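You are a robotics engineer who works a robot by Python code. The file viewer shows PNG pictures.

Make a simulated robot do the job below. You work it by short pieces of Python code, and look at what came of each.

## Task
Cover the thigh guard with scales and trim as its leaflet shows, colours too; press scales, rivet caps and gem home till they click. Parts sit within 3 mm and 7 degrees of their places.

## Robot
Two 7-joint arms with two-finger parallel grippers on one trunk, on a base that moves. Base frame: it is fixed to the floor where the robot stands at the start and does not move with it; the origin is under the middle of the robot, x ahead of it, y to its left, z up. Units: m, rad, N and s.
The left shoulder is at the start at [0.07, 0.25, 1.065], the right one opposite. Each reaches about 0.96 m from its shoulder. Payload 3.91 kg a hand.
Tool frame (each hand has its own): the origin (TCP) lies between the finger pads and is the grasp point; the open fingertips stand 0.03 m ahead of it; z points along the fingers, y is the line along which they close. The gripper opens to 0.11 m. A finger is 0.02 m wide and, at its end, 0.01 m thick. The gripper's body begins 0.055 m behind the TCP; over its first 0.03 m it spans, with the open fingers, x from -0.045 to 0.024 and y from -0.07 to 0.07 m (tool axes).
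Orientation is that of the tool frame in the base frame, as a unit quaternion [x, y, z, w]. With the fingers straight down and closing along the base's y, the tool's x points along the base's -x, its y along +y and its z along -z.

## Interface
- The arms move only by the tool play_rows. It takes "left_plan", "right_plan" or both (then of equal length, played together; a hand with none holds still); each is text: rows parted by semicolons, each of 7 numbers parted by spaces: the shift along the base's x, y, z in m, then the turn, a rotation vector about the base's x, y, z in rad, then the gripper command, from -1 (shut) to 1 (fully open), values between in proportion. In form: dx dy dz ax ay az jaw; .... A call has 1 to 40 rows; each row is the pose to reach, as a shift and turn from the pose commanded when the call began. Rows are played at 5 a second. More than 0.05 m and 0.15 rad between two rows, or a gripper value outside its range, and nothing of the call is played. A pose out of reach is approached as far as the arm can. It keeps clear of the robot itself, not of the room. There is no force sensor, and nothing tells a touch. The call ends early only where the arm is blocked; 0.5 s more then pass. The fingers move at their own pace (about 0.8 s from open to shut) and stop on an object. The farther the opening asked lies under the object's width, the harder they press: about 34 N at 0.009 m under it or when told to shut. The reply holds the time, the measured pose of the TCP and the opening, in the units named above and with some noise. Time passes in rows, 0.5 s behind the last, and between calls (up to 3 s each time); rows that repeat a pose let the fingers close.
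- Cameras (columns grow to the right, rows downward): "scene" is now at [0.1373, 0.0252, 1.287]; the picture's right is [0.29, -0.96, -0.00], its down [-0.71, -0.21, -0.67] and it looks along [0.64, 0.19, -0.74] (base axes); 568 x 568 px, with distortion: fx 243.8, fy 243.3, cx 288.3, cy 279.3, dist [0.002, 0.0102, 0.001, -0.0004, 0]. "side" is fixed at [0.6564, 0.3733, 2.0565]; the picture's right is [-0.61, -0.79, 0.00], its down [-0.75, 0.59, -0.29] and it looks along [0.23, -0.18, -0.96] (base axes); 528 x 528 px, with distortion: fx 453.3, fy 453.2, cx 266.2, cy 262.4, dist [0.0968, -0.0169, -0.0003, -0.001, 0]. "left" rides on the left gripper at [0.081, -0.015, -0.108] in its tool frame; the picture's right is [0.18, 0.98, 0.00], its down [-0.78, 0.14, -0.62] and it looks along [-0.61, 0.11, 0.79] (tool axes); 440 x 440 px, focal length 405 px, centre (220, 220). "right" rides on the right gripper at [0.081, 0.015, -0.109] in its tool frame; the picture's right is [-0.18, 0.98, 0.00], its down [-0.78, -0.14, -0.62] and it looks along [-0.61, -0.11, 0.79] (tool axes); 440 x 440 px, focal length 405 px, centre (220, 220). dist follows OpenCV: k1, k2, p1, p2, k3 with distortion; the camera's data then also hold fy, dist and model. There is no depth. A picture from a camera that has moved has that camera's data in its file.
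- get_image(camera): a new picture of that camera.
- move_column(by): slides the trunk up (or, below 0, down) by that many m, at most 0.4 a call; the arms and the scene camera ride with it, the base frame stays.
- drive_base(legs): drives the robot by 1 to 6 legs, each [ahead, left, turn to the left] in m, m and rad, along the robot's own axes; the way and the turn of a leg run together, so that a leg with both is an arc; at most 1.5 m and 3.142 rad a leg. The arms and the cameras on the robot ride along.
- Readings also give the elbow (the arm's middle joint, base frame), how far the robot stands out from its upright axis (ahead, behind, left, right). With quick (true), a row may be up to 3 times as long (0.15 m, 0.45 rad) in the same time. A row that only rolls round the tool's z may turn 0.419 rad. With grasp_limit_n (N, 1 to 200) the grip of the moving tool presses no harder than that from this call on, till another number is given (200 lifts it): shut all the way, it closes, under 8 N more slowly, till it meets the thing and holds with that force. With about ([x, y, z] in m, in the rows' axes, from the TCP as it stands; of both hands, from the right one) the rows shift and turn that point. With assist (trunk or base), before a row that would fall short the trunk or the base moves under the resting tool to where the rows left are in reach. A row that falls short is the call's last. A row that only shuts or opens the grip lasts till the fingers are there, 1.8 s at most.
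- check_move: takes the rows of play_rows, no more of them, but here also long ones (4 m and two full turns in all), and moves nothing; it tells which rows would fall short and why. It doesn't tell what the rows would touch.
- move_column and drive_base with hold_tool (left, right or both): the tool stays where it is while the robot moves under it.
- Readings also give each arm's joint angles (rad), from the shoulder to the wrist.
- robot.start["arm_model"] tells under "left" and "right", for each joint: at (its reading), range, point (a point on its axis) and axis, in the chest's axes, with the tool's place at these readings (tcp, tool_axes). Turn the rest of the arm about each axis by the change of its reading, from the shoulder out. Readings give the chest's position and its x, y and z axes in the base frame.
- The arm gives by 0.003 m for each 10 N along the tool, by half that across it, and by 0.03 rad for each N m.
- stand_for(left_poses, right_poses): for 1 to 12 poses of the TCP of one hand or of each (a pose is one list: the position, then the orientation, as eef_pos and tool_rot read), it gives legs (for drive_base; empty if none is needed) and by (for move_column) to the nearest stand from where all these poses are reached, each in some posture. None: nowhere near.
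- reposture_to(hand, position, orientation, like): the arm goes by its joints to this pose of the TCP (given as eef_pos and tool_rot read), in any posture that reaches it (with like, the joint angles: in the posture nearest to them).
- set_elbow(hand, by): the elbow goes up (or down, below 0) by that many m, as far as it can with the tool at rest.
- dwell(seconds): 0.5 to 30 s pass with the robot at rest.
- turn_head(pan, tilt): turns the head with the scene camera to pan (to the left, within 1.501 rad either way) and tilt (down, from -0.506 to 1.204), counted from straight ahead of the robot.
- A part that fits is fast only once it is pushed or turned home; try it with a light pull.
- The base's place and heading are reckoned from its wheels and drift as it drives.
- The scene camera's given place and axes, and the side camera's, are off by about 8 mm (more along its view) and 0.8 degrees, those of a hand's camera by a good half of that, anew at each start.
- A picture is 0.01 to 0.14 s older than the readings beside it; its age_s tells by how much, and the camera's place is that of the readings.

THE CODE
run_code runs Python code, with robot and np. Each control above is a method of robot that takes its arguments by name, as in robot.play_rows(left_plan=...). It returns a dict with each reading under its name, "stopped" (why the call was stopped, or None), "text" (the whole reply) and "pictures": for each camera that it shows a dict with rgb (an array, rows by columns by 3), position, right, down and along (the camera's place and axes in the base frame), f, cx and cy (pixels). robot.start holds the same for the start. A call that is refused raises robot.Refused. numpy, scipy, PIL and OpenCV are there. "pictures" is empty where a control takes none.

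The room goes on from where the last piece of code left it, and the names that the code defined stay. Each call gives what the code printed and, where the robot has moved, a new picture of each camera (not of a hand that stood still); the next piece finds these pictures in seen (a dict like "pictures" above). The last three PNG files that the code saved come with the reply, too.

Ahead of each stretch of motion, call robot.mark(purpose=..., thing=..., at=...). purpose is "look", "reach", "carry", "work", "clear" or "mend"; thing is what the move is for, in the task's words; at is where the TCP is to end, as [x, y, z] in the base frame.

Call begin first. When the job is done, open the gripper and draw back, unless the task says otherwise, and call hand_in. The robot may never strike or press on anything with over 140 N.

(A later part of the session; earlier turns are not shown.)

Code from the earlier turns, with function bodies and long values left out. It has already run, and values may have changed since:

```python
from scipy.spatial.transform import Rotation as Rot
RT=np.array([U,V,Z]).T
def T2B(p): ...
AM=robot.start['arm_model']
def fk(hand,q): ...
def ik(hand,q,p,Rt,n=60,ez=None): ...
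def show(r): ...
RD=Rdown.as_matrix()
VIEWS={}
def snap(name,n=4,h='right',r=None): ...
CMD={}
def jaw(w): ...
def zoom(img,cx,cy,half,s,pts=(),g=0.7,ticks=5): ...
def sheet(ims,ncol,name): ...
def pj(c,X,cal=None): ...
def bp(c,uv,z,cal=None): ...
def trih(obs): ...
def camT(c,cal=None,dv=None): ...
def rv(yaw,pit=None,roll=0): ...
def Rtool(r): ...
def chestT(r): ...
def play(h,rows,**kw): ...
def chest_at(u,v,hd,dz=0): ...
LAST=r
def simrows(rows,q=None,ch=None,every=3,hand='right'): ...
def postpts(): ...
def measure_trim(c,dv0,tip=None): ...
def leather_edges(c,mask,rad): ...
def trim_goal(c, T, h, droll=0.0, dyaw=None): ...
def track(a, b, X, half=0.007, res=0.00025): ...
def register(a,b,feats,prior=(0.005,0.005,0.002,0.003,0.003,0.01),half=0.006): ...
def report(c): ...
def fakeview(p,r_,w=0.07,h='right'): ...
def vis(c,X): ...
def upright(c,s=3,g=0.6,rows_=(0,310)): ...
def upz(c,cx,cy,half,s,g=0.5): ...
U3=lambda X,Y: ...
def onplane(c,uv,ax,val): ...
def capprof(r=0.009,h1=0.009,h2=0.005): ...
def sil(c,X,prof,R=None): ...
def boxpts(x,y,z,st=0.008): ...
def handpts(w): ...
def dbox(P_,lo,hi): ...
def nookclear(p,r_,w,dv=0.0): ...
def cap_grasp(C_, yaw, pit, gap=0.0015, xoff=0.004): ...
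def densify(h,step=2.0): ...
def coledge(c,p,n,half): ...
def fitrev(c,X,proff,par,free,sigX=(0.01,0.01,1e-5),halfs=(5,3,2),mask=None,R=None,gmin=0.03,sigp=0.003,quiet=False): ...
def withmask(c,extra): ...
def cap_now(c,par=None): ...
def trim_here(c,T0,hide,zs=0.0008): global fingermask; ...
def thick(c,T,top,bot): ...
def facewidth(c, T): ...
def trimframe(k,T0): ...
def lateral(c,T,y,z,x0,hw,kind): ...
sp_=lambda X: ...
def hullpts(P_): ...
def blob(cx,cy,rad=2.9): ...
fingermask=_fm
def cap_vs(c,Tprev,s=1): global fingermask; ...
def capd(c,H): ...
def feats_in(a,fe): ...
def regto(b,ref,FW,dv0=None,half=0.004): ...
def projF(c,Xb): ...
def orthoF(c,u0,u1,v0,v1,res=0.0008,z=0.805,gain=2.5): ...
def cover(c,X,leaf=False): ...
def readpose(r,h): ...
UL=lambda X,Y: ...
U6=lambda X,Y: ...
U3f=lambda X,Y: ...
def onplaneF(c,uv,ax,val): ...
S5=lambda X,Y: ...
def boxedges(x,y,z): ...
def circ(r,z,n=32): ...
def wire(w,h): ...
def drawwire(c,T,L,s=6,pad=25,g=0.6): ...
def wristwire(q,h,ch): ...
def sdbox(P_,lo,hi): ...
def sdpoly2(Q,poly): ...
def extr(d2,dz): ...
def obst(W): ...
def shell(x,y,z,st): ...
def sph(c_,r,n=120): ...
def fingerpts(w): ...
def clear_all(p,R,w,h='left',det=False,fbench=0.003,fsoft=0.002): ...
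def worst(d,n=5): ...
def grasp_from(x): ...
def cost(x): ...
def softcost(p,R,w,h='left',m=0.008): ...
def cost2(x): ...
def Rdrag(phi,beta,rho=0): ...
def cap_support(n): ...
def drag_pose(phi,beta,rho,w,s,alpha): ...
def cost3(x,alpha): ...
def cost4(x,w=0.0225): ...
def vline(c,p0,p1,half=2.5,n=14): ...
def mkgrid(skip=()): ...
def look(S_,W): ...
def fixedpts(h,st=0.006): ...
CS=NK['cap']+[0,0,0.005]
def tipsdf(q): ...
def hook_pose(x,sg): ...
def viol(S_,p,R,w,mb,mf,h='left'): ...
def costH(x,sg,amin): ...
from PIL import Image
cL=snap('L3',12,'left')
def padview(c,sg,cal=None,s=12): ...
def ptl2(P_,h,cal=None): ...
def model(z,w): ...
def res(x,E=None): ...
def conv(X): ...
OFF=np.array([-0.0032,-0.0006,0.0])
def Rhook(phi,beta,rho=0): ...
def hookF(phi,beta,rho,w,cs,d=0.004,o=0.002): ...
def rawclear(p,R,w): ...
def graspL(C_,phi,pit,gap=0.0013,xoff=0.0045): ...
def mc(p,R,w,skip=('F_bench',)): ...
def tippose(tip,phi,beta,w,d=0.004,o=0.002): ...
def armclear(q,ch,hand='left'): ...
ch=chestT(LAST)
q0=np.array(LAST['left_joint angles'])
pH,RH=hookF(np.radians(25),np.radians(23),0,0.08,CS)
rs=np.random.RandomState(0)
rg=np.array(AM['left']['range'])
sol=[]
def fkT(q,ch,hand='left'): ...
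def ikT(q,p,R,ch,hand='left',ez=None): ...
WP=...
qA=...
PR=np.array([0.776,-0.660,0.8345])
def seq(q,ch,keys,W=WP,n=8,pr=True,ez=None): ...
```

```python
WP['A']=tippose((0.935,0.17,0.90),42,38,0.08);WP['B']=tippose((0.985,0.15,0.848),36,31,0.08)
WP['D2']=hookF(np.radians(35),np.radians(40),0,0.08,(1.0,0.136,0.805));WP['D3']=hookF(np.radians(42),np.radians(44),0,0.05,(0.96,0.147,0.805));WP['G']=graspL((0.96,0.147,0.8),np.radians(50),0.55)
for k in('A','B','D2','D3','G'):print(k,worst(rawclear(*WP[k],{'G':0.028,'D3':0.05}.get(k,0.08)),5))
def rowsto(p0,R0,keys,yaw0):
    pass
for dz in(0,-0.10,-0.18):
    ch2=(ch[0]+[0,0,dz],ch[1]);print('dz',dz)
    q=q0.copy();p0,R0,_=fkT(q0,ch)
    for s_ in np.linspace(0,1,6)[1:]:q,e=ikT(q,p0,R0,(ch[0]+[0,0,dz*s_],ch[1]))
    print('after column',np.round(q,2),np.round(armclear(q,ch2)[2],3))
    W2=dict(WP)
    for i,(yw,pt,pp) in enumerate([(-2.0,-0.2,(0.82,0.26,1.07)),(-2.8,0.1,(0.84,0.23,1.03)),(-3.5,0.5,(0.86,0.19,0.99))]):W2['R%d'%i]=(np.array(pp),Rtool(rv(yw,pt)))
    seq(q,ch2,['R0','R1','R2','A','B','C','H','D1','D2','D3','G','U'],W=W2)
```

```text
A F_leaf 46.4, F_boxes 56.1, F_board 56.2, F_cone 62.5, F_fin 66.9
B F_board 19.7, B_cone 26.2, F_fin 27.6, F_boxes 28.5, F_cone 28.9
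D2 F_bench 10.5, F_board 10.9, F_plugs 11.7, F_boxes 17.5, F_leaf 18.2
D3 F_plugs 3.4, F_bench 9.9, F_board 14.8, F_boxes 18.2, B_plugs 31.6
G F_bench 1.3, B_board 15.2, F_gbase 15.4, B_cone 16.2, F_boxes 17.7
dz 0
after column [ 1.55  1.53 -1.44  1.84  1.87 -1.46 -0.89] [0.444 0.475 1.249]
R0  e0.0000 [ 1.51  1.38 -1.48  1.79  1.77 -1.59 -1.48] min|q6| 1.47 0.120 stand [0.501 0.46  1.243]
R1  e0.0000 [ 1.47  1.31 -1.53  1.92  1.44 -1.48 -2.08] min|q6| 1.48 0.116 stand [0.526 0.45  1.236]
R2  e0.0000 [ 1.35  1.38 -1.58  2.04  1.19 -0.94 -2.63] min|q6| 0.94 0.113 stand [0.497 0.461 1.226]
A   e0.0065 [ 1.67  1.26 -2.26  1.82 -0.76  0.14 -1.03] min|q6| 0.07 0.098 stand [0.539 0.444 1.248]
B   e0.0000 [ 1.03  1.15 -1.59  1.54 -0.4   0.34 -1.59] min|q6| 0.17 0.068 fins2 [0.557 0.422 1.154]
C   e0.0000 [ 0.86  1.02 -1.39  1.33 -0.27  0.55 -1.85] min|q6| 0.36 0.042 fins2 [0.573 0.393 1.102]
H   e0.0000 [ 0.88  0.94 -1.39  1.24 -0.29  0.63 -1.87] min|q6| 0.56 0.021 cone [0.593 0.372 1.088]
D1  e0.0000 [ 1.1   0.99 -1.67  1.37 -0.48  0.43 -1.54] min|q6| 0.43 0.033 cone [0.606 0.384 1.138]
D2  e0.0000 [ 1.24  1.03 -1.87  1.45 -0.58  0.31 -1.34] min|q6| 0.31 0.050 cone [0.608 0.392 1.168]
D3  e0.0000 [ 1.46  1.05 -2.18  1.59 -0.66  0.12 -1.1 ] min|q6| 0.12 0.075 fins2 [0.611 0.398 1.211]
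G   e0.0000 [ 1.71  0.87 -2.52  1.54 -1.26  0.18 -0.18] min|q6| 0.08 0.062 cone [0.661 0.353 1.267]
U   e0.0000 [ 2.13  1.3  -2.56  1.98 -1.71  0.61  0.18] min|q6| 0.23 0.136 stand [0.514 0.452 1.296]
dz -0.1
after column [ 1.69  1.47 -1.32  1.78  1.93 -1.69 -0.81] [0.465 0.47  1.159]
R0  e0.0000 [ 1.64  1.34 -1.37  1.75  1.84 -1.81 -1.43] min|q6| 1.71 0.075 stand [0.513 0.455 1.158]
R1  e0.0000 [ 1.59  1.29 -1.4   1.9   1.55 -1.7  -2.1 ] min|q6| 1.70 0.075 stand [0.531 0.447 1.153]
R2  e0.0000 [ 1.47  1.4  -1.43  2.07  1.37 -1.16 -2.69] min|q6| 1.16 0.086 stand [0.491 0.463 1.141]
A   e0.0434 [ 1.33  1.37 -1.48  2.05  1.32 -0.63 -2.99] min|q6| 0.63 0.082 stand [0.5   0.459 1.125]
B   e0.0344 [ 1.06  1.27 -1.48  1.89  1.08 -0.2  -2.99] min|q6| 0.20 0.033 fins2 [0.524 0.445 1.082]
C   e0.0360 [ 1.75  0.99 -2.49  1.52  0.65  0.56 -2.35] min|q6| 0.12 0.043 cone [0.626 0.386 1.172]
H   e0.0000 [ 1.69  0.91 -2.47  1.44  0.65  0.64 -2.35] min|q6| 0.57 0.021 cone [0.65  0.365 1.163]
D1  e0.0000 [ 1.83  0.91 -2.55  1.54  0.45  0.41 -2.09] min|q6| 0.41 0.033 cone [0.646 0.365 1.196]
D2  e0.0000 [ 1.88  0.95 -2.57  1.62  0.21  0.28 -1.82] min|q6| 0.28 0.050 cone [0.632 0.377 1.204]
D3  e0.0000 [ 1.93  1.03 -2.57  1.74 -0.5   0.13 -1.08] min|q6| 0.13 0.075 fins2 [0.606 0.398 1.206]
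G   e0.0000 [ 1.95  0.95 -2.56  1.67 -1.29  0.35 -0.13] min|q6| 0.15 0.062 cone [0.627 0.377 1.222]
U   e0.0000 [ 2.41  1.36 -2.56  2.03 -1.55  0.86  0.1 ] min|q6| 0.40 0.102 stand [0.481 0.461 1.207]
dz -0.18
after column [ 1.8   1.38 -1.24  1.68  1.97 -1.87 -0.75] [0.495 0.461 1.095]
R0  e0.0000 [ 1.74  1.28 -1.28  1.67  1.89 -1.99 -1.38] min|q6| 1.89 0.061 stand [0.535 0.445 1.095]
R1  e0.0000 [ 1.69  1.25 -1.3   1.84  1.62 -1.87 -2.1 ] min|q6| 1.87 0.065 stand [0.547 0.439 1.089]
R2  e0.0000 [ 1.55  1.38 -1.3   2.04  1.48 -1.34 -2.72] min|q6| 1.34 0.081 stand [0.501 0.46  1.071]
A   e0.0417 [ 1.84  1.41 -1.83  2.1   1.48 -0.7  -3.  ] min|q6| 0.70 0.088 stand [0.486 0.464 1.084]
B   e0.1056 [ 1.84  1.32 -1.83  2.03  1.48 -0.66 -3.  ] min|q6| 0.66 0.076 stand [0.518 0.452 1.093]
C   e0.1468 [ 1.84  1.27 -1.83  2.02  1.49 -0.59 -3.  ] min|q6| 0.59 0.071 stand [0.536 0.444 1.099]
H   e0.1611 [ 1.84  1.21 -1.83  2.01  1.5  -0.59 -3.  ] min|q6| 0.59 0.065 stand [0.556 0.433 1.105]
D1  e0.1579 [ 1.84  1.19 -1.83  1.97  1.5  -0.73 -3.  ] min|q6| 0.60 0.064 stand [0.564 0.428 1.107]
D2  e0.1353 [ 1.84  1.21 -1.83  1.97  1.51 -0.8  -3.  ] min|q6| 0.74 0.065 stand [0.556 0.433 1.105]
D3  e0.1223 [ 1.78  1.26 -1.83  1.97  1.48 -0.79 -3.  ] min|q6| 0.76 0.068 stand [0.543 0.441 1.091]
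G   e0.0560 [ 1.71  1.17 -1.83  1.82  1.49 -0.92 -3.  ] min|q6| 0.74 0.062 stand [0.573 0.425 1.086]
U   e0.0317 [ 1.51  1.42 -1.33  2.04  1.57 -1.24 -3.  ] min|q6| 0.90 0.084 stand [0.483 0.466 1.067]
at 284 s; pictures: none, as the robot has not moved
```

```python
WP['D3']=hookF(np.radians(42),np.radians(44),0,0.035,(0.96,0.147,0.805))
for dz in(0,-0.12):
    ch2=(ch[0]+[0,0,dz],ch[1]);print('dz',dz)
    q=q0.copy();p0,R0,_=fkT(q0,ch)
    for s_ in np.linspace(0,1,6)[1:]:q,e=ikT(q,p0,R0,(ch[0]+[0,0,dz*s_],ch[1]))
    W2=dict(WP)
    for i,(yw,pt,pp) in enumerate([(-0.4,-0.25,(0.82,0.26,1.07)),(0.6,0.0,(0.84,0.23,1.03)),(1.5,0.4,(0.86,0.19,0.99))]):W2['R%d'%i]=(np.array(pp),Rtool(rv(yw,pt)))
    print(' branch 1');seq(q,ch2,['R0','R1','R2','A','B','C','H','D1','D2','D3','G','U'],W=W2)
    q,e=ikT([0.64,0.88,-0.98,1.24,-0.7,0.71,-1.63],pH+OFF,RH,ch2,ez=1.04)
    print(' branch 2');seq(q,ch2,['H','C','B','A']);seq(q,ch2,['D1','D2','D3','G','U'])
```

```text
dz 0
 branch 1
R0  e0.0000 [ 1.51  1.49 -1.49  1.99  1.52 -1.35  0.21] min|q6| 1.34 0.135 stand [0.458 0.472 1.245]
R1  e0.0000 [ 1.48  1.28 -1.53  1.86  1.53 -1.53  1.28] min|q6| 1.38 0.114 stand [0.536 0.445 1.235]
R2  e0.0000 [ 1.36  1.26 -1.52  1.72  1.85 -1.26  1.98] min|q6| 1.26 0.089 ghand [0.541 0.441 1.218]
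A   e0.0000 [ 1.11  1.32 -1.59  1.83  1.85 -0.29  2.53] min|q6| 0.29 0.082 stand [0.509 0.453 1.195]
B   e0.0000 [ 0.78  1.14 -1.25  1.54  2.38 -0.4   1.82] min|q6| 0.29 0.062 fins2 [0.537 0.422 1.12 ]
C   e0.0000 [ 0.66  0.98 -1.06  1.33  2.54 -0.61  1.51] min|q6| 0.42 0.030 fins2 [0.551 0.387 1.064]
H   e0.0000 [ 0.69  0.9  -1.06  1.24  2.53 -0.69  1.46] min|q6| 0.62 0.021 cone [0.57  0.365 1.049]
D1  e0.0000 [ 0.87  0.98 -1.32  1.37  2.29 -0.51  1.84] min|q6| 0.51 0.033 cone [0.582 0.384 1.097]
D2  e0.0000 [ 0.98  1.04 -1.48  1.45  2.14 -0.41  2.09] min|q6| 0.41 0.050 cone [0.582 0.397 1.125]
D3  e0.0000 [ 1.13  1.1  -1.71  1.56  1.89 -0.29  2.48] min|q6| 0.29 0.074 fins2 [0.578 0.411 1.161]
G   e0.0000 [ 0.76  1.01 -1.08  1.54  1.27 -0.79  2.96] min|q6| 0.29 0.062 cone [0.56  0.395 1.089]
U   e0.0000 [ 0.15  0.87 -0.01  1.98  1.04 -1.48  2.99] min|q6| 0.92 0.141 fins2 [0.455 0.381 0.995]
 branch 2
H   e0.0000 [ 0.64  0.88 -0.98  1.24 -0.69  0.71 -1.63] min|q6| 0.71 0.021 cone [0.565 0.361 1.039]
C   e0.0000 [ 0.61  0.96 -0.97  1.33 -0.69  0.63 -1.59] min|q6| 0.63 0.026 fins2 [0.546 0.384 1.054]
B   e0.0000 [ 0.72  1.12 -1.15  1.54 -0.84  0.42 -1.27] min|q6| 0.42 0.060 fins2 [0.531 0.42  1.109]
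A   e0.0000 [ 1.01  1.32 -1.47  1.83 -1.33  0.32 -0.59] min|q6| 0.32 0.081 stand [0.505 0.453 1.186]
D1  e0.0000 [ 0.81  0.97 -1.22  1.37 -0.93  0.54 -1.26] min|q6| 0.54 0.033 cone [0.576 0.383 1.086]
D2  e0.0000 [ 0.9   1.03 -1.37  1.45 -1.09  0.45 -1.  ] min|q6| 0.45 0.050 cone [0.575 0.397 1.113]
D3  e0.0000 [ 1.02  1.11 -1.56  1.56 -1.35  0.34 -0.61] min|q6| 0.34 0.071 fins2 [0.568 0.413 1.144]
G   e0.0000 [ 1.18  1.06 -1.7   1.54 -1.71  0.56 -0.1 ] min|q6| 0.36 0.062 cone [0.597 0.399 1.163]
U   e0.0000 [ 1.35  1.4  -1.65  1.98 -1.79  0.82  0.12] min|q6| 0.58 0.105 stand [0.489 0.463 1.226]
dz -0.12
 branch 1
R0  e0.0000 [ 1.69  1.44 -1.36  1.94  1.66 -1.63  0.21] min|q6| 1.63 0.087 stand [0.476 0.467 1.14 ]
R1  e0.0000 [ 1.66  1.26 -1.43  1.83  1.65 -1.78  1.28] min|q6| 1.65 0.068 stand [0.543 0.441 1.142]
R2  e0.0000 [ 1.54  1.27 -1.44  1.73  1.93 -1.48  2.07] min|q6| 1.48 0.062 stand [0.54  0.443 1.126]
A   e0.0000 [ 1.32  1.42 -1.53  1.95  1.78 -0.52  2.74] min|q6| 0.52 0.077 stand [0.485 0.465 1.108]
B   e0.0000 [ 1.12  1.27 -1.44  1.72  2.23 -0.44  2.15] min|q6| 0.44 0.053 fins2 [0.528 0.444 1.07 ]
C   e0.0000 [ 0.93  1.15 -1.25  1.55  2.52 -0.55  1.74] min|q6| 0.45 0.017 fins2 [0.551 0.422 1.023]
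H   e0.0000 [ 0.93  1.07 -1.23  1.48  2.53 -0.62  1.69] min|q6| 0.56 0.010 fins2 [0.571 0.405 1.007]
D1  e0.0000 [ 1.16  1.12 -1.49  1.57  2.21 -0.54  2.11] min|q6| 0.54 0.033 cone [0.579 0.413 1.052]
D2  e0.0000 [ 1.27  1.16 -1.61  1.64  2.01 -0.5   2.38] min|q6| 0.50 0.050 cone [0.572 0.422 1.073]
D3  e0.0000 [ 1.37  1.22 -1.73  1.74  1.74 -0.46  2.74] min|q6| 0.46 0.062 fins2 [0.555 0.434 1.092]
G   e0.0015 [ 1.99  0.97 -2.55  1.68  1.9  -0.39  2.97] min|q6| 0.36 0.059 cone [0.619 0.382 1.209]
U   e0.0191 [ 2.44  1.37 -2.55  1.94  1.8  -0.9   2.97] min|q6| 0.44 0.087 stand [0.476 0.463 1.186]
 branch 2
H   e0.0000 [ 1.12  1.09 -1.51  1.48 -0.38  0.57 -1.61] min|q6| 0.57 0.021 cone [0.583 0.407 1.039]
C   e0.0000 [ 1.14  1.16 -1.53  1.55 -0.4   0.51 -1.56] min|q6| 0.51 0.028 fins2 [0.563 0.424 1.053]
B   e0.0000 [ 1.41  1.27 -1.78  1.72 -0.69  0.38 -1.15] min|q6| 0.38 0.060 fins2 [0.539 0.443 1.1  ]
A   e0.0000 [ 1.79  1.4  -2.05  1.95 -1.27  0.44 -0.44] min|q6| 0.36 0.076 stand [0.491 0.463 1.137]
D1  e0.0000 [ 1.4   1.11 -1.81  1.57 -0.68  0.45 -1.2 ] min|q6| 0.45 0.033 cone [0.592 0.411 1.089]
D2  e0.0000 [ 1.56  1.13 -2.    1.64 -0.86  0.38 -0.93] min|q6| 0.38 0.050 cone [0.588 0.416 1.117]
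D3  e0.0000 [ 1.79  1.14 -2.28  1.74 -1.1   0.29 -0.57] min|q6| 0.29 0.067 stand [0.579 0.421 1.153]
G   e0.0000 [ 2.    0.97 -2.56  1.69 -1.28  0.39 -0.13] min|q6| 0.29 0.062 cone [0.619 0.381 1.21 ]
U   e0.0000 [ 2.46  1.36 -2.56  2.03 -1.51  0.9   0.09] min|q6| 0.44 0.098 stand [0.478 0.462 1.191]
at 284 s; pictures: none, as the robot has not moved
```

```python
out=[]
for tip in[(0.84,0.17,0.98),(0.86,0.17,0.96),(0.88,0.17,0.94),(0.82,0.2,1.0),(0.85,0.15,1.0),(0.8,0.15,1.0)]:
  for phi,beta in[(35,35),(35,45),(45,45),(25,35)]:
    p,R=tippose(tip,phi,beta,0.08)
    for ez in(1.14,1.2):
        qA,e=ikT([1.0,1.3,-1.45,1.83,-1.3,0.4,-0.6],p+OFF,R,ch,ez=ez)
        m=9;zmin=9
        for s_ in np.linspace(0,1,21):
            q=q0+s_*(qA-q0);pp,RR,Pw=fkT(q,ch);d=rawclear(pp-OFF,RR,0.11);k=min(d,key=d.get);zmin=min(zmin,pp[2])
            if d[k]<m:m=d[k];km=(k,s_)
        out.append((m,tip,phi,beta,ez,km,np.round(qA,2),e,armclear(qA,ch)[0]))
for o in sorted(out,key=lambda o:-o[0])[:30]:print('%.3f'%o[0],*o[1:7],'%.4f %.3f'%o[7:])
```

```text
0.031 (0.82, 0.2, 1.0) 45 45 1.2 ('F_ghand', np.float64(0.25)) [ 2.3   1.73 -2.5   2.22 -1.63  0.7  -0.21] 0.0000 0.136
0.026 (0.82, 0.2, 1.0) 35 45 1.2 ('F_ghand', np.float64(0.30000000000000004)) [ 2.31  1.73 -2.49  2.15 -1.38  0.77 -0.56] 0.0000 0.123
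0.025 (0.8, 0.15, 1.0) 35 35 1.2 ('F_ghand', np.float64(0.4)) [ 1.22  1.67 -1.61  2.26 -1.22  0.36 -0.68] 0.0009 0.144
0.014 (0.8, 0.15, 1.0) 45 45 1.2 ('F_ghand', np.float64(0.25)) [-0.58  1.44  0.35  2.34 -1.85  0.69  0.06] 0.0000 0.153
0.009 (0.8, 0.15, 1.0) 35 45 1.2 ('F_ghand', np.float64(0.30000000000000004)) [-0.66  1.43  0.45  2.27 -1.56  0.72 -0.33] 0.0000 0.144
0.008 (0.85, 0.15, 1.0) 45 45 1.2 ('F_ghand', np.float64(0.25)) [ 0.36  1.45 -0.56  2.21 -1.8   0.69  0.03] 0.0000 0.127
0.008 (0.85, 0.15, 1.0) 35 45 1.2 ('F_ghand', np.float64(0.25)) [ 0.28  1.46 -0.46  2.14 -1.51  0.72 -0.36] 0.0000 0.120
0.005 (0.84, 0.17, 0.98) 45 45 1.2 ('F_ghand', np.float64(0.30000000000000004)) [-0.11  1.46 -0.15  2.2  -1.77  0.64 -0.06] 0.0000 0.128
0.004 (0.8, 0.15, 1.0) 45 45 1.14 ('F_ghand', np.float64(0.25)) [-0.36  1.29  0.22  2.34 -1.86  0.86 -0.01] 0.0000 0.154
0.003 (0.85, 0.15, 1.0) 45 45 1.14 ('F_ghand', np.float64(0.25)) [ 0.06  1.3  -0.17  2.21 -1.83  0.86 -0.03] 0.0000 0.125
0.002 (0.8, 0.15, 1.0) 35 45 1.14 ('F_ghand', np.float64(0.25)) [-0.39  1.28  0.27  2.27 -1.62  0.89 -0.34] 0.0000 0.144
0.002 (0.8, 0.15, 1.0) 25 35 1.2 ('F_ghand', np.float64(0.35000000000000003)) [-0.88  1.41  0.61  2.17 -1.08  0.65 -0.95] 0.0000 0.125
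0.002 (0.84, 0.17, 0.98) 35 45 1.2 ('F_ghand', np.float64(0.30000000000000004)) [-0.16  1.46 -0.08  2.13 -1.47  0.68 -0.46] 0.0000 0.118
0.001 (0.82, 0.2, 1.0) 45 45 1.14 ('F_ghand', np.float64(0.25)) [-0.49  1.27  0.4   2.22 -1.69  0.87 -0.23] 0.0000 0.136
0.001 (0.85, 0.15, 1.0) 35 35 1.2 ('F_ghand', np.float64(0.35000000000000003)) [-0.24  1.46 -0.03  2.13 -1.31  0.51 -0.6 ] 0.0000 0.119
0.001 (0.85, 0.15, 1.0) 35 45 1.14 ('F_ghand', np.float64(0.25)) [ 0.03  1.3  -0.12  2.14 -1.59  0.89 -0.36] 0.0000 0.118
-0.000 (0.82, 0.2, 1.0) 35 45 1.14 ('F_ghand', np.float64(0.25)) [-0.48  1.27  0.41  2.15 -1.48  0.94 -0.53] 0.0000 0.122
-0.000 (0.86, 0.17, 0.96) 45 45 1.2 ('F_ghand', np.float64(0.30000000000000004)) [ 0.41  1.46 -0.72  2.13 -1.77  0.59 -0.07] 0.0000 0.115
-0.001 (0.84, 0.17, 0.98) 35 35 1.2 ('F_ghand', np.float64(0.4)) [-0.59  1.45  0.27  2.11 -1.22  0.5  -0.75] 0.0000 0.114
-0.001 (0.85, 0.15, 1.0) 35 35 1.14 ('F_ghand', np.float64(0.30000000000000004)) [-0.23  1.3   0.06  2.13 -1.44  0.68 -0.55] 0.0000 0.121
-0.001 (0.84, 0.17, 0.98) 45 45 1.14 ('F_ghand', np.float64(0.25)) [-0.17  1.3   0.01  2.2  -1.8   0.81 -0.12] 0.0000 0.130
-0.001 (0.82, 0.2, 1.0) 35 35 1.2 ('F_ghand', np.float64(0.35000000000000003)) [-1.02  1.37  0.76  2.13 -1.14  0.6  -0.84] 0.0000 0.114
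-0.002 (0.8, 0.15, 1.0) 35 35 1.14 ('F_ghand', np.float64(0.30000000000000004)) [-0.62  1.25  0.42  2.26 -1.48  0.68 -0.54] 0.0000 0.147
-0.002 (0.85, 0.15, 1.0) 25 35 1.2 ('F_ghand', np.float64(0.35000000000000003)) [-0.07  1.46 -0.18  2.04 -1.03  0.66 -0.97] 0.0000 0.105
-0.002 (0.86, 0.17, 0.96) 35 45 1.2 ('F_ghand', np.float64(0.30000000000000004)) [ 0.36  1.46 -0.65  2.06 -1.45  0.63 -0.5 ] 0.0000 0.107
-0.003 (0.84, 0.17, 0.98) 35 45 1.14 ('F_ghand', np.float64(0.25)) [-0.18  1.3   0.04  2.13 -1.56  0.86 -0.45] 0.0000 0.119
-0.003 (0.8, 0.15, 1.0) 25 35 1.14 ('F_ghand', np.float64(0.30000000000000004)) [-0.55  1.26  0.39  2.17 -1.23  0.81 -0.84] 0.0000 0.128
-0.004 (0.86, 0.17, 0.96) 45 45 1.14 ('F_ghand', np.float64(0.25)) [ 0.01  1.31 -0.22  2.13 -1.81  0.76 -0.13] 0.0000 0.119
-0.004 (0.85, 0.15, 1.0) 25 35 1.14 ('F_ghand', np.float64(0.5)) [-0.15  1.3   0.01  2.04 -1.2   0.81 -0.85] 0.0000 0.106
-0.004 (0.84, 0.17, 0.98) 25 35 1.2 ('F_ghand', np.float64(0.35000000000000003)) [-0.42  1.46  0.12  2.02 -0.96  0.66 -1.09] 0.0000 0.098
at 284 s; pictures: none, as the robot has not moved
```

```python
def planU(h,rows):
    # as plan, with the turn unwrapped continuously
    p0,r0,_=CMD[h];R0=Rot.from_rotvec(r0);out=[];prev=np.zeros(3)
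    for p,R,j in rows:
        w=(R*R0.inv()).as_rotvec();n=np.linalg.norm(w)
        if n>1e-6:
            w2=w*(n-2*np.pi)/n
            if np.linalg.norm(w2-prev)<np.linalg.norm(w-prev):w=w2
        prev=w;out.append(' '.join('%.5f'%x for x in list(RT@(p-p0))+list(RT@w)+[j]))
    return '; '.join(out)
def asrow(pR,w=0.08):return (pR[0]+OFF,Rot.from_matrix(pR[1]@RD.T),jaw(w))
for nm,L in(('neg',[(-2.0,-0.2,(0.82,0.26,1.07)),(-2.8,0.1,(0.84,0.23,1.03)),(-3.5,0.5,(0.86,0.19,0.99))]),('pos',[(-0.4,-0.25,(0.82,0.26,1.07)),(0.6,0.0,(0.84,0.23,1.03)),(1.5,0.4,(0.86,0.19,0.99))])):
    rows=[(np.array(pp),Rot.from_rotvec(rv(yw,pt)),jaw(0.08)) for yw,pt,pp in L]+[asrow(WP[k]) for k in['A','B','C','H','D1','D2','D3','G','U']]
    try:
        r=robot.check_move(left_plan=planU('left',rows));print(nm,r['text'][:1200]);print({k:v for k,v in r.items() if k not in('text','pictures')})
    except robot.Refused as e:print(nm,'refused',e)
```

```text
neg left hand would fall short: row 4, 5, 6, 11 (row 4: joint 7 at its end (1 is at the shoulder); short by 0.03 m and 0.244 rad; another posture of the arm reaches the last pose; with assist the robot looks for a place from which the rows are in reach)
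{'stopped': None, 'left hand would fall short': 'row 4, 5, 6, 11 (row 4: joint 7 at its end (1 is at the shoulder); short by 0.03 m and 0.244 rad; another posture of the arm reaches the last pose; with assist the robot looks for a place from which the rows are in reach)'}
pos every row is in reach
{'stopped': None, 'every row is in reach': ''}
at 284 s; pictures: scene, side
```

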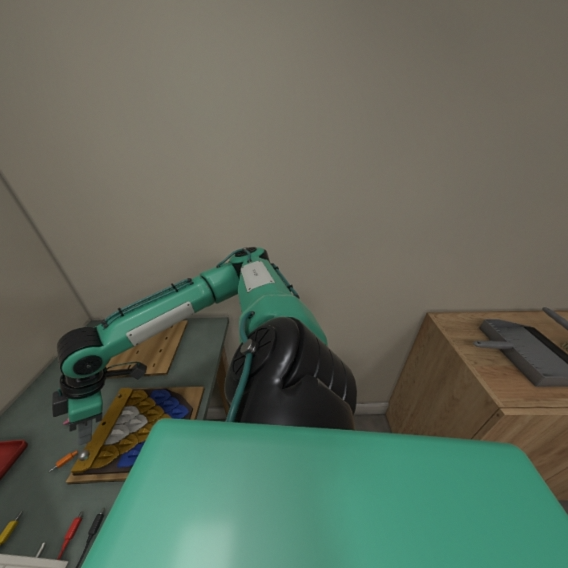

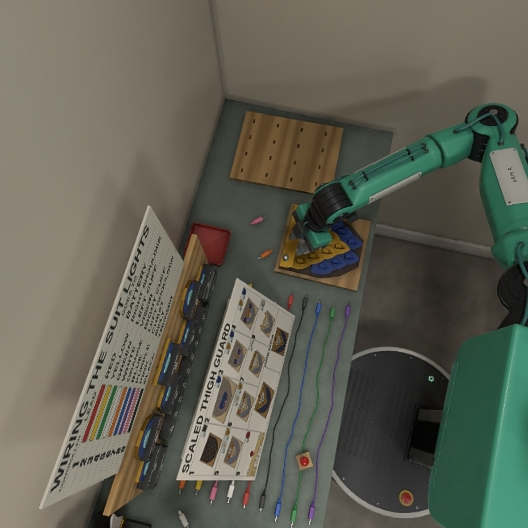

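```python
def viewinfo(p,R,w):
    c=fakeview(p+OFF,Rot.from_matrix(R@RD.T).as_rotvec(),w,'left');o,_=camT(c);uv=pj(c,CS+OFF)[0];m=fingermask(c)
    L=CS+OFF+np.linspace(0.08,0.95,60)[:,None]*(o-CS-OFF);d=obst(L-OFF);occ=min(d[k].min() for k in('board','boxes','fin','cone','sock'))
    ring=np.round(uv+16*np.c_[np.cos(np.arange(12)*.524),np.sin(np.arange(12)*.524)]).astype(int);vis_=np.mean([0<=a<440 and 0<=b<440 and not m[b,a] for a,b in ring])
    return o,uv,occ,vis_,np.linalg.norm(o-CS-OFF)
for tip,phi,beta in[((0.935,0.17,0.90),42,38),((0.96,0.18,0.88),33,33),((0.965,0.175,0.87),33,30),((0.975,0.165,0.87),33,30),((0.985,0.15,0.848),36,31),((0.985,0.155,0.865),32,30),((1.0,0.135,0.85),31,28),((1.008,0.12,0.823),29,24),((1.02,0.095,0.818),25,23)]:
    p,R=tippose(tip,phi,beta,0.08);o,uv,occ,vv,dist=viewinfo(p,R,0.08)
    print(tip,phi,beta,'cam',np.round(o,3),'uv',np.round(uv),'occ %.1f vis %.2f d %.3f'%(occ*1000,vv,dist),'|',worst(rawclear(p,R,0.08),4))
```

```text
(0.935, 0.17, 0.9) 42 38 cam [0.87  0.194 1.06 ] uv [139.  66.] occ -2.3 vis 1.00 d 0.309 | F_leaf 46.4, F_boxes 56.1, F_board 56.2, F_cone 62.5
(0.96, 0.18, 0.88) 33 33 cam [0.892 0.224 1.034] uv [148.  79.] occ 3.1 vis 1.00 d 0.290 | F_cone 31.5, B_cone 34.1, F_fin 43.7, F_board 52.5
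(0.965, 0.175, 0.87) 33 30 cam [0.893 0.226 1.02 ] uv [147.  87.] occ 3.4 vis 1.00 d 0.279 | F_cone 29.3, B_cone 30.8, F_fin 39.3, F_board 47.0
(0.975, 0.165, 0.87) 33 30 cam [0.903 0.216 1.02 ] uv [148. 105.] occ 3.4 vis 1.00 d 0.270 | B_cone 25.7, F_cone 26.7, F_fin 31.2, F_board 35.0
(0.985, 0.15, 0.848) 36 31 cam [0.912 0.195 1.   ] uv [149. 106.] occ 1.7 vis 1.00 d 0.241 | F_board 19.7, B_cone 26.2, F_fin 27.6, F_boxes 28.5
(0.985, 0.155, 0.865) 32 30 cam [0.914 0.207 1.015] uv [147. 119.] occ 3.8 vis 1.00 d 0.258 | B_cone 19.5, F_cone 22.4, F_fin 23.7, F_board 24.7
(1.0, 0.135, 0.85) 31 28 cam [0.927 0.193 0.997] uv [142. 144.] occ 3.8 vis 0.92 d 0.232 | F_board 9.6, B_cone 15.1, F_cone 20.0, F_fin 20.4
(1.008, 0.12, 0.823) 29 24 cam [0.932 0.189 0.964] uv [130. 145.] occ 4.1 vis 0.58 d 0.202 | F_board 8.9, B_cone 9.4, F_plugs 17.3, F_leaf 17.5
(1.02, 0.095, 0.818) 25 23 cam [0.948 0.171 0.957] uv [115. 187.] occ 4.1 vis 0.50 d 0.182 | F_gusset 0.6, F_board 9.5, F_leaf 9.7, B_cone 9.7
at 284 s; pictures: none, as the robot has not moved
```

```python
from scipy.interpolate import PchipInterpolator as PCH
def spl(keys,vmax=0.04,wmax=0.135,nmin=3,ease=0.75):
    # keys: (s,pos,yaw,pit,w); rows through them on a smooth curve
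    S_=[k[0] for k in keys];f=PCH(S_,np.array([[*k[1],k[2],k[3],k[4]] for k in keys]),axis=0)
    for n in range(nmin,41):
        t=np.arange(n+1)/n;V=f((t-np.sin(2*np.pi*t)/(2*np.pi)*ease)*S_[-1]);Rs=[Rot.from_rotvec(rv(v[3],v[4])) for v in V]
        if np.linalg.norm(np.diff(V[:,:3],axis=0),axis=1).max()<=vmax and max((b*a.inv()).magnitude() for a,b in zip(Rs,Rs[1:]))<=wmax:break
    return [(V[k,:3],Rs[k],jaw(V[k,5])) for k in range(1,n+1)]
def wof(j):return (j+1)/2*0.11
def clr(rows,every=1,n=3):
    for k,(p,R,j) in enumerate(rows):
        if k%every==0 or k==len(rows)-1:print(k+1,np.round(p,3),worst(rawclear(p-OFF,R.as_matrix()@RD,wof(j)),n))
def key(s,tip,phi,beta,w,**kw):
    p,R=tippose(tip,phi,beta,w,**kw);return (s,p+OFF,np.radians(phi+90),np.radians(90-beta),w)
print(jaw(0.08),wof(jaw(0.08)))
keys=[(0,CMD['left'][0],-1.3,-0.35,0.11),(0.35,(0.83,0.25,1.06),0.1,-0.1,0.095),(0.68,(0.865,0.2,0.99),1.45,0.5,0.08),key(1,(0.975,0.165,0.872),33,30,0.08)]
rows=spl(keys,wmax=0.145,ease=0.3);print(len(rows));clr(rows,2)
q=simrows(rows,hand='left',every=4)
print(robot.check_move(left_plan=planU('left',rows))['text'])
```

```text
0.4545454545454546 0.08
40
1 [0.811 0.279 1.108] F_cone 117.3, F_ghand 117.8, B_ghand 132.8
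3 [0.812 0.277 1.104] F_cone 116.7, F_ghand 119.4, B_ghand 134.1
5 [0.814 0.274 1.099] F_cone 117.3, F_ghand 122.3, B_ghand 136.0
7 [0.816 0.271 1.094] F_cone 119.5, F_ghand 126.6, B_ghand 138.6
9 [0.818 0.267 1.087] F_cone 123.5, F_ghand 131.8, B_ghand 141.8
11 [0.821 0.263 1.08 ] F_cone 129.3, F_ghand 139.1, B_ghand 141.1
13 [0.825 0.257 1.071] B_ghand 135.5, F_cone 135.9, F_palm 145.2
15 [0.829 0.251 1.061] B_ghand 128.8, F_leaf 141.6, F_cone 142.1
17 [0.834 0.243 1.05 ] B_ghand 117.8, B_cone 127.7, F_boxes 128.8
19 [0.84  0.234 1.038] B_ghand 101.3, B_cone 109.6, F_ghand 110.7
21 [0.847 0.224 1.024] B_ghand 80.2, F_ghand 90.1, B_cone 92.0
23 [0.854 0.213 1.01 ] B_ghand 69.9, B_cone 70.7, F_cone 78.1
25 [0.862 0.203 0.995] B_cone 58.4, F_cone 64.8, B_ghand 67.8
27 [0.87  0.195 0.98 ] B_cone 52.4, F_cone 57.0, B_ghand 69.3
29 [0.879 0.187 0.966] B_cone 47.8, F_cone 51.8, B_ghand 64.5
31 [0.888 0.18  0.951] B_cone 43.1, F_cone 45.8, F_board 61.3
33 [0.896 0.174 0.938] B_cone 38.6, F_cone 40.5, F_board 54.2
35 [0.905 0.168 0.925] B_cone 34.4, F_cone 35.6, F_board 47.8
37 [0.913 0.163 0.912] B_cone 31.2, F_cone 32.2, F_fin 41.4
39 [0.921 0.159 0.9  ] B_cone 27.7, F_cone 28.7, F_fin 34.3
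40 [0.925 0.156 0.894] B_cone 25.8, F_cone 26.9, F_fin 31.0
1 [0.811 0.279 1.108] e 0.0000 [ 1.55  1.52 -1.44  1.85  1.85 -1.43 -0.81] elbow [0.446 0.475 1.248]
5 [0.814 0.274 1.099] e 0.0000 [ 1.54  1.53 -1.45  1.91  1.74 -1.37 -0.46] elbow [0.443 0.476 1.248]
9 [0.818 0.267 1.087] e 0.0000 [ 1.53  1.5  -1.47  1.96  1.6  -1.37 -0.03] elbow [0.454 0.473 1.247]
13 [0.825 0.257 1.071] e 0.0000 [ 1.52  1.42 -1.49  1.95  1.5  -1.46  0.46] elbow [0.484 0.465 1.245]
17 [0.834 0.243 1.05 ] e 0.0000 [ 1.51  1.32 -1.51  1.87  1.53 -1.55  0.98] elbow [0.523 0.451 1.24 ]
21 [0.847 0.224 1.024] e 0.0000 [ 1.45  1.24 -1.52  1.71  1.73 -1.54  1.47] elbow [0.55  0.438 1.231]
25 [0.862 0.203 0.995] e 0.0000 [ 1.35  1.25 -1.51  1.63  1.95 -1.32  1.78] elbow [0.544 0.44  1.217]
29 [0.879 0.187 0.966] e 0.0000 [ 1.24  1.27 -1.5   1.62  2.1  -1.03  1.91] elbow [0.533 0.444 1.204]
33 [0.896 0.174 0.938] e 0.0000 [ 1.13  1.27 -1.49  1.62  2.24 -0.76  1.91] elbow [0.528 0.444 1.19 ]
37 [0.913 0.163 0.912] e 0.0000 [ 1.    1.24 -1.44  1.6   2.41 -0.55  1.8 ] elbow [0.529 0.44  1.169]
40 [0.925 0.156 0.894] e 0.0000 [ 0.88  1.2  -1.35  1.56  2.57 -0.46  1.66] elbow [0.53  0.434 1.147]
every row is in reach
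at 284 s; pictures: scene, side
```

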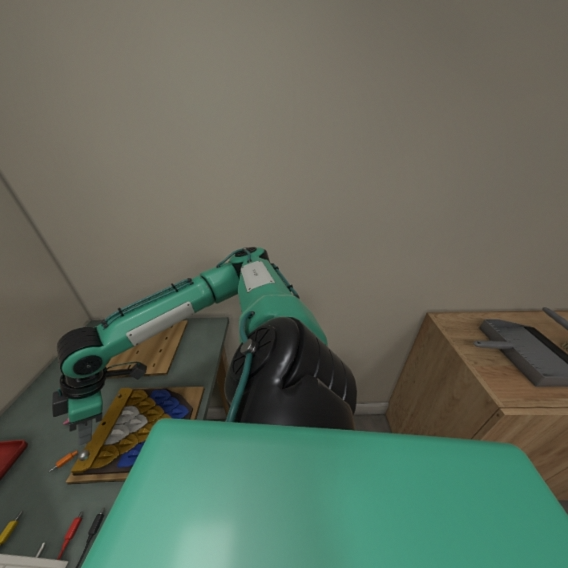

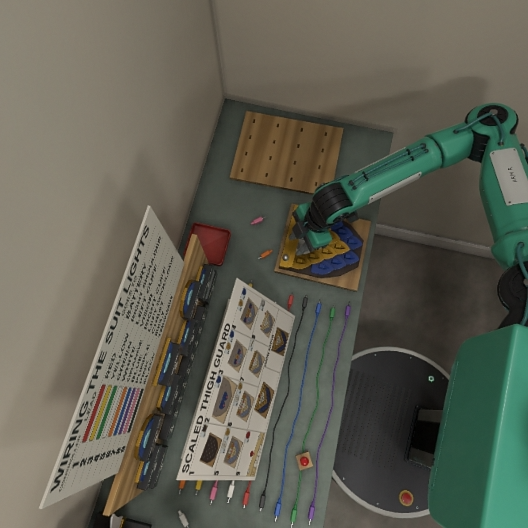

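```python
plan=planU
def steps(h,rows):
    P_=[CMD[h][0]]+[r[0] for r in rows];Rs=[Rot.from_rotvec(CMD[h][1])]+[r[1] for r in rows]
    return len(rows),np.linalg.norm(np.diff(P_,axis=0),axis=1).max(),max((b*a.inv()).magnitude() for a,b in zip(Rs,Rs[1:]))
rows1=spl([(0,CMD['left'][0],-1.3,-0.35,0.11),(0.5,(0.83,0.25,1.06),0.2,-0.08,0.095),(1,(0.865,0.2,0.99),1.55,0.52,0.08)],wmax=0.135,ease=0.15);print(steps('left',rows1))
robot.mark(purpose='reach',thing='rivet cap',at=[float(x) for x in T2B(pH+OFF)])
r=robot.turn_head(pan=0.65,tilt=0.6);LAST=r
r=play('left',rows1);show(r)
c=snap('n1',8,'left')
Image.fromarray(c['rgb']).resize((1100,1100),Image.BICUBIC).save('a.png')
```

```text
(26, np.float64(0.0073798828125412625), 0.13035025931321487)
t 291.5 stopped None T [0.8627 0.2012 0.991 ] w 0.0807 elbow [0.529 0.443 1.212] q [ 1.3   1.29 -1.47  1.66  1.98 -1.21  1.9 ] chest z 1.2468
t 291.5 stopped None
left T [0.8627 0.2012 0.991 ] rot [-0.4019  0.4113  1.5106] w 0.0807 elbow [0.5293 0.4429 1.2125] q [ 1.3   1.29 -1.47  1.66  1.98 -1.21  1.9 ]
right T [ 0.7499 -0.5396  0.9385] rot [ 0.11   -0.3428  0.6178] w 0.0361 elbow [ 0.3946 -0.7973  1.1575] q [ 0.86  1.23 -1.11  2.06  1.25 -1.13  0.07]
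n1 tool [0.8653 0.1995 0.9915] rot [-0.4016  0.4131  1.5088] cmd-meas [-0.3226  0.4718 -1.5318] [-0.0006 -0.0025  0.0032]
at 292 s; pictures: scene, left, side, a.png
```

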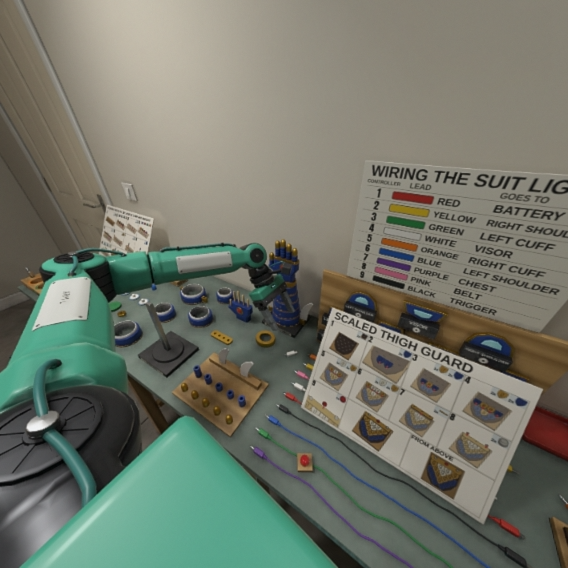

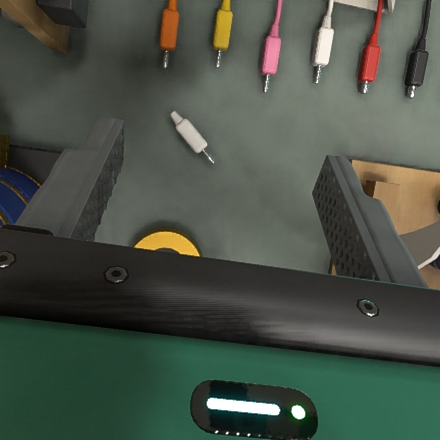

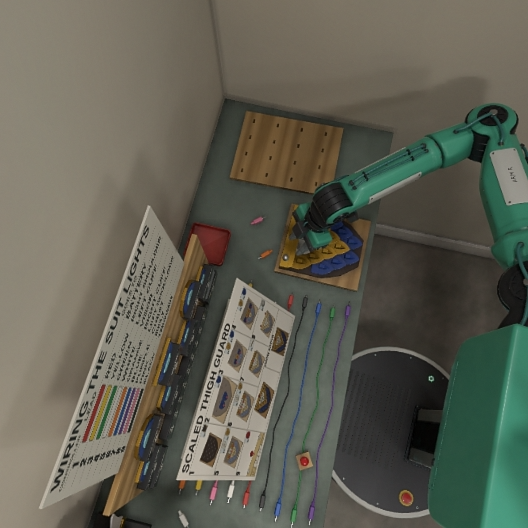

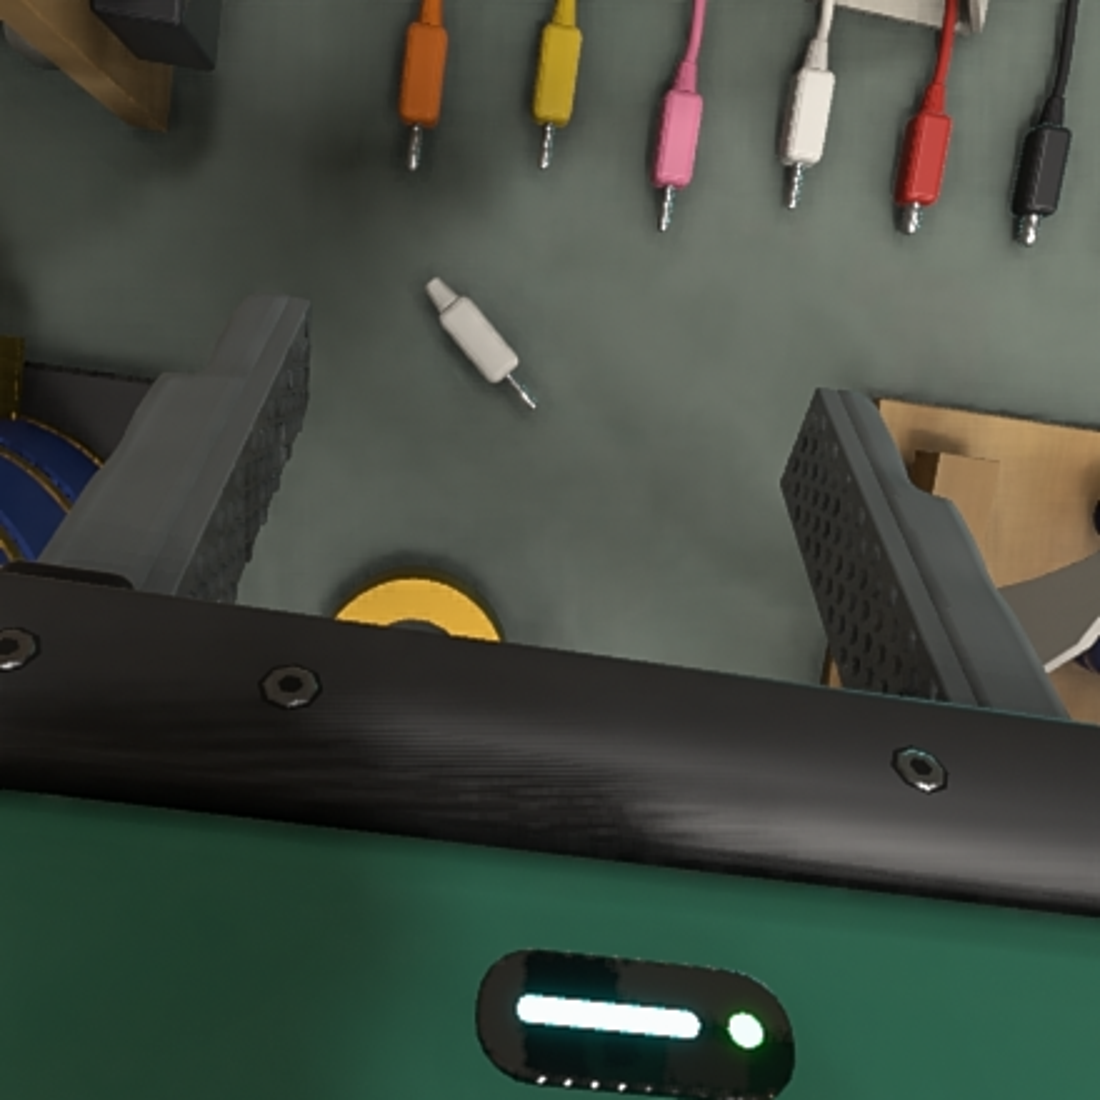

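```python
n1=VIEWS['n1']
G=dict(org=((255,80),(166,66)),yel=((221,70),(218,66)),pnk=((193,45),(265,91)),wht=((154,40),(317,82)),lp=((250,10),(213,162)),lb=((263,52),(173,113)),bc=((311,100),(66,51)),gb=((332,40),None))
ims=[]
for k,(a,b) in G.items():
    if b is None:continue
    ims+=[zoom(cL['rgbf'],*a,14,11),zoom(n1['rgbf'],*b,14,11)]
sheet(ims,4,'a.png')
```

```text
at 292 s; pictures: a.png
```

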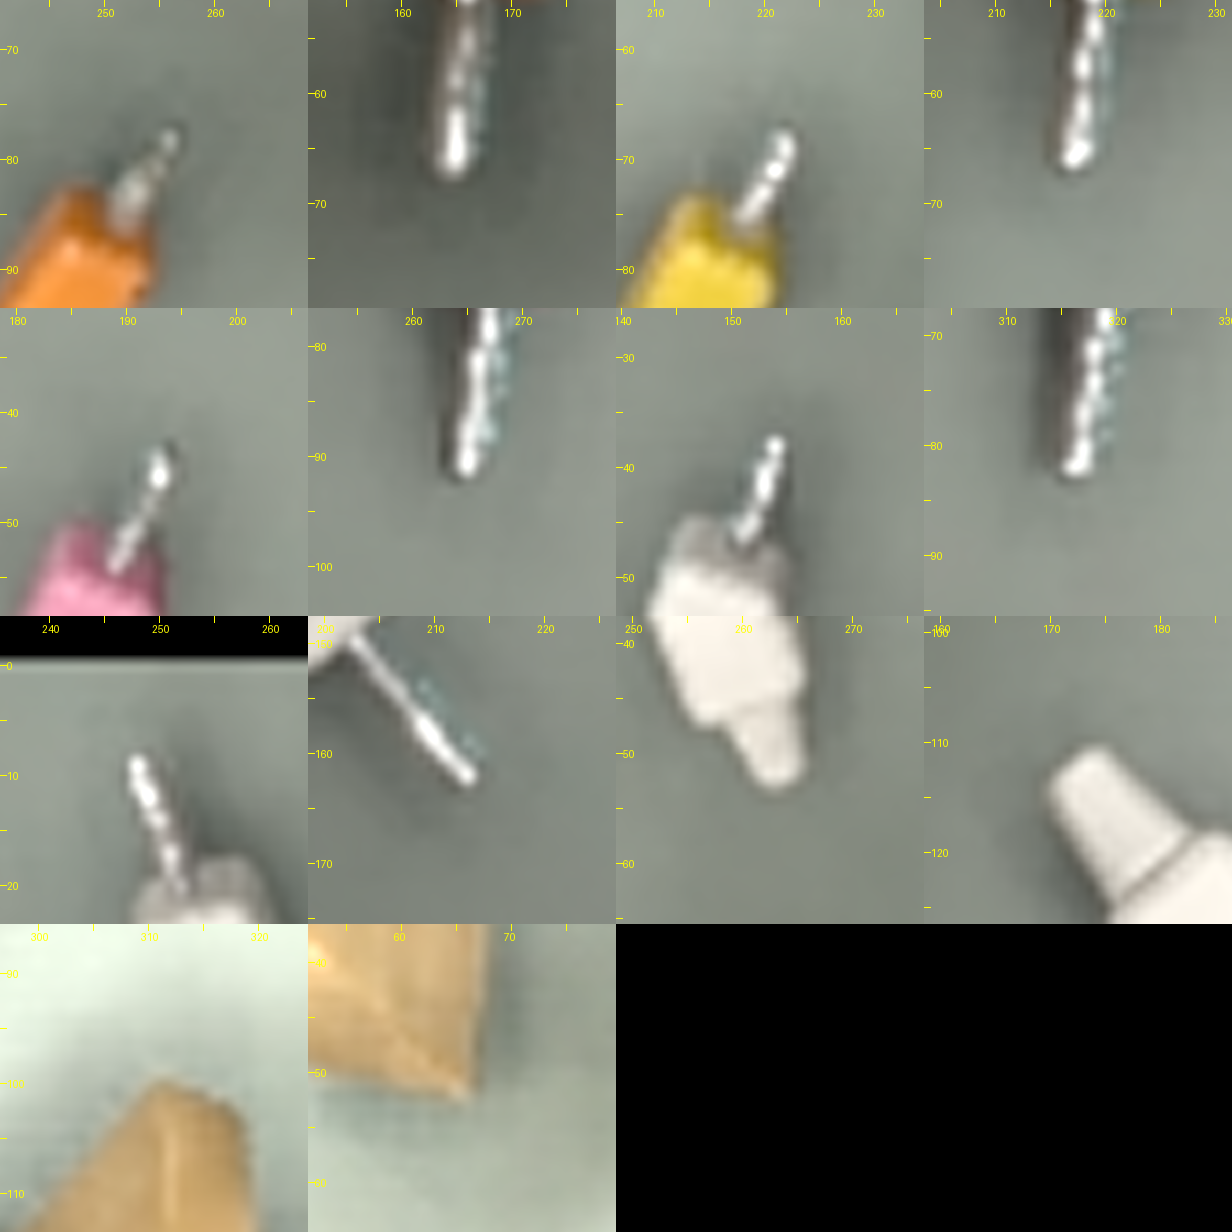

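```python
OBS=dict(org=[('L3',(255.9,78.0)),('n1',(165.0,66.0))],yel=[('L3',(221.8,68.6)),('n1',(217.2,65.5))],pnk=[('L3',(193.4,44.0)),('n1',(265.1,90.4))],wht=[('L3',(154.1,38.0)),('n1',(316.5,81.4))],lp=[('L3',(248.0,9.0)),('n1',(213.2,161.3))],lb=[('L3',(263.0,50.3)),('n1',(172.3,112.9))],bc=[('L3',(310.7,99.5)),('n1',(66.6,52.7))])
for k,o in OBS.items():
    X,e=trih([(VIEWS[n],uv) for n,uv in o]);print(k,np.round(X,4),e,[np.round(bp(VIEWS[n],uv,0.799 if k=='bc' else 0.805),4)[:2] for n,uv in o])
```

```text
org [0.9047 0.1169 0.8036] [array([ 0.7, -0. ]), array([ 0.9, -0.4])] [array([0.9035, 0.1174]), array([0.9053, 0.1176])]
yel [0.8646 0.1103 0.8038] [array([ 0.8, -0.1]), array([ 1. , -0.5])] [array([0.8636, 0.1106]), array([0.8654, 0.1111])]
pnk [0.8244 0.1232 0.8028] [array([ 0.5, -0.1]), array([ 0.7, -0.3])] [array([0.8236, 0.1243]), array([0.8253, 0.124 ])]
wht [0.7842 0.1101 0.8027] [array([ 0.4, -0.1]), array([ 0.6, -0.3])] [array([0.7837, 0.1114]), array([0.7853, 0.111 ])]
lp [0.8582 0.1843 0.8038] [array([ 0.6, -0.1]), array([ 0.7, -0.3])] [array([0.8574, 0.1847]), array([0.8588, 0.1846])]
lb [0.8948 0.1509 0.8022] [array([ 1., -0.]), array([ 1.2, -0.5])] [array([0.8929, 0.1521]), array([0.8956, 0.1517])]
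bc [0.9799 0.1178 0.7997] [array([0.8, 0.1]), array([ 1.2, -0.3])] [array([0.9793, 0.117 ]), array([0.9809, 0.118 ])]
at 292 s; pictures: none, as the robot has not moved
```

```python
OFF=np.array([-0.0024,-0.0005,0.0])
rows=spl([(0,CMD['left'][0],1.55,0.52,0.08),key(1,(0.98,0.16,0.868),32,29,0.08)],vmax=0.025,wmax=0.12,ease=0.6);print(steps('left',rows));clr(rows,3)
r=play('left',rows);show(r)
c=snap('n2',10,'left')
Image.fromarray(c['rgb']).resize((1100,1100),Image.BICUBIC).save('a.png')
uv=pj(c,CS+OFF)[0];print(uv)
sheet([zoom(c['rgbf'],*uv,45,12)],1,'b.png')
```

```text
(11, np.float64(0.018565256152609372), 0.11505255195066838)
1 [0.868 0.198 0.986] B_cone 56.9, F_cone 61.4, B_ghand 74.1
4 [0.884 0.186 0.961] B_cone 43.8, F_cone 47.6, B_ghand 61.0
7 [0.911 0.166 0.919] B_cone 26.6, F_cone 29.1, F_board 41.6
10 [0.927 0.155 0.894] B_cone 22.1, F_cone 24.2, F_fin 30.3
11 [0.93  0.153 0.89 ] B_cone 21.6, F_cone 23.7, F_fin 28.4
t 294.3 stopped None T [0.9269 0.1528 0.8904] w 0.0807 elbow [0.528 0.431 1.139] q [ 0.83  1.19 -1.29  1.55  2.57 -0.48  1.63] chest z 1.247
t 294.3 stopped None
left T [0.9269 0.1528 0.8904] rot [-1.1148  0.6181  1.892 ] w 0.0807 elbow [0.528  0.4315 1.1388] q [ 0.83  1.19 -1.29  1.55  2.57 -0.48  1.63]
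right T [ 0.75   -0.5399  0.9385] rot [ 0.11   -0.3428  0.6178] w 0.0361 elbow [ 0.3974 -0.7964  1.1563] q [ 0.86  1.23 -1.11  2.06  1.25 -1.13  0.07]
n2 tool [0.9296 0.1512 0.8903] rot [-1.1158  0.6169  1.8942] cmd-meas [ 0.3997  1.4824 -0.3449] [ 0.002   0.0005 -0.0033]
[145.7345 117.5669]
at 294 s; pictures: scene, left, side, a.png, b.png
```

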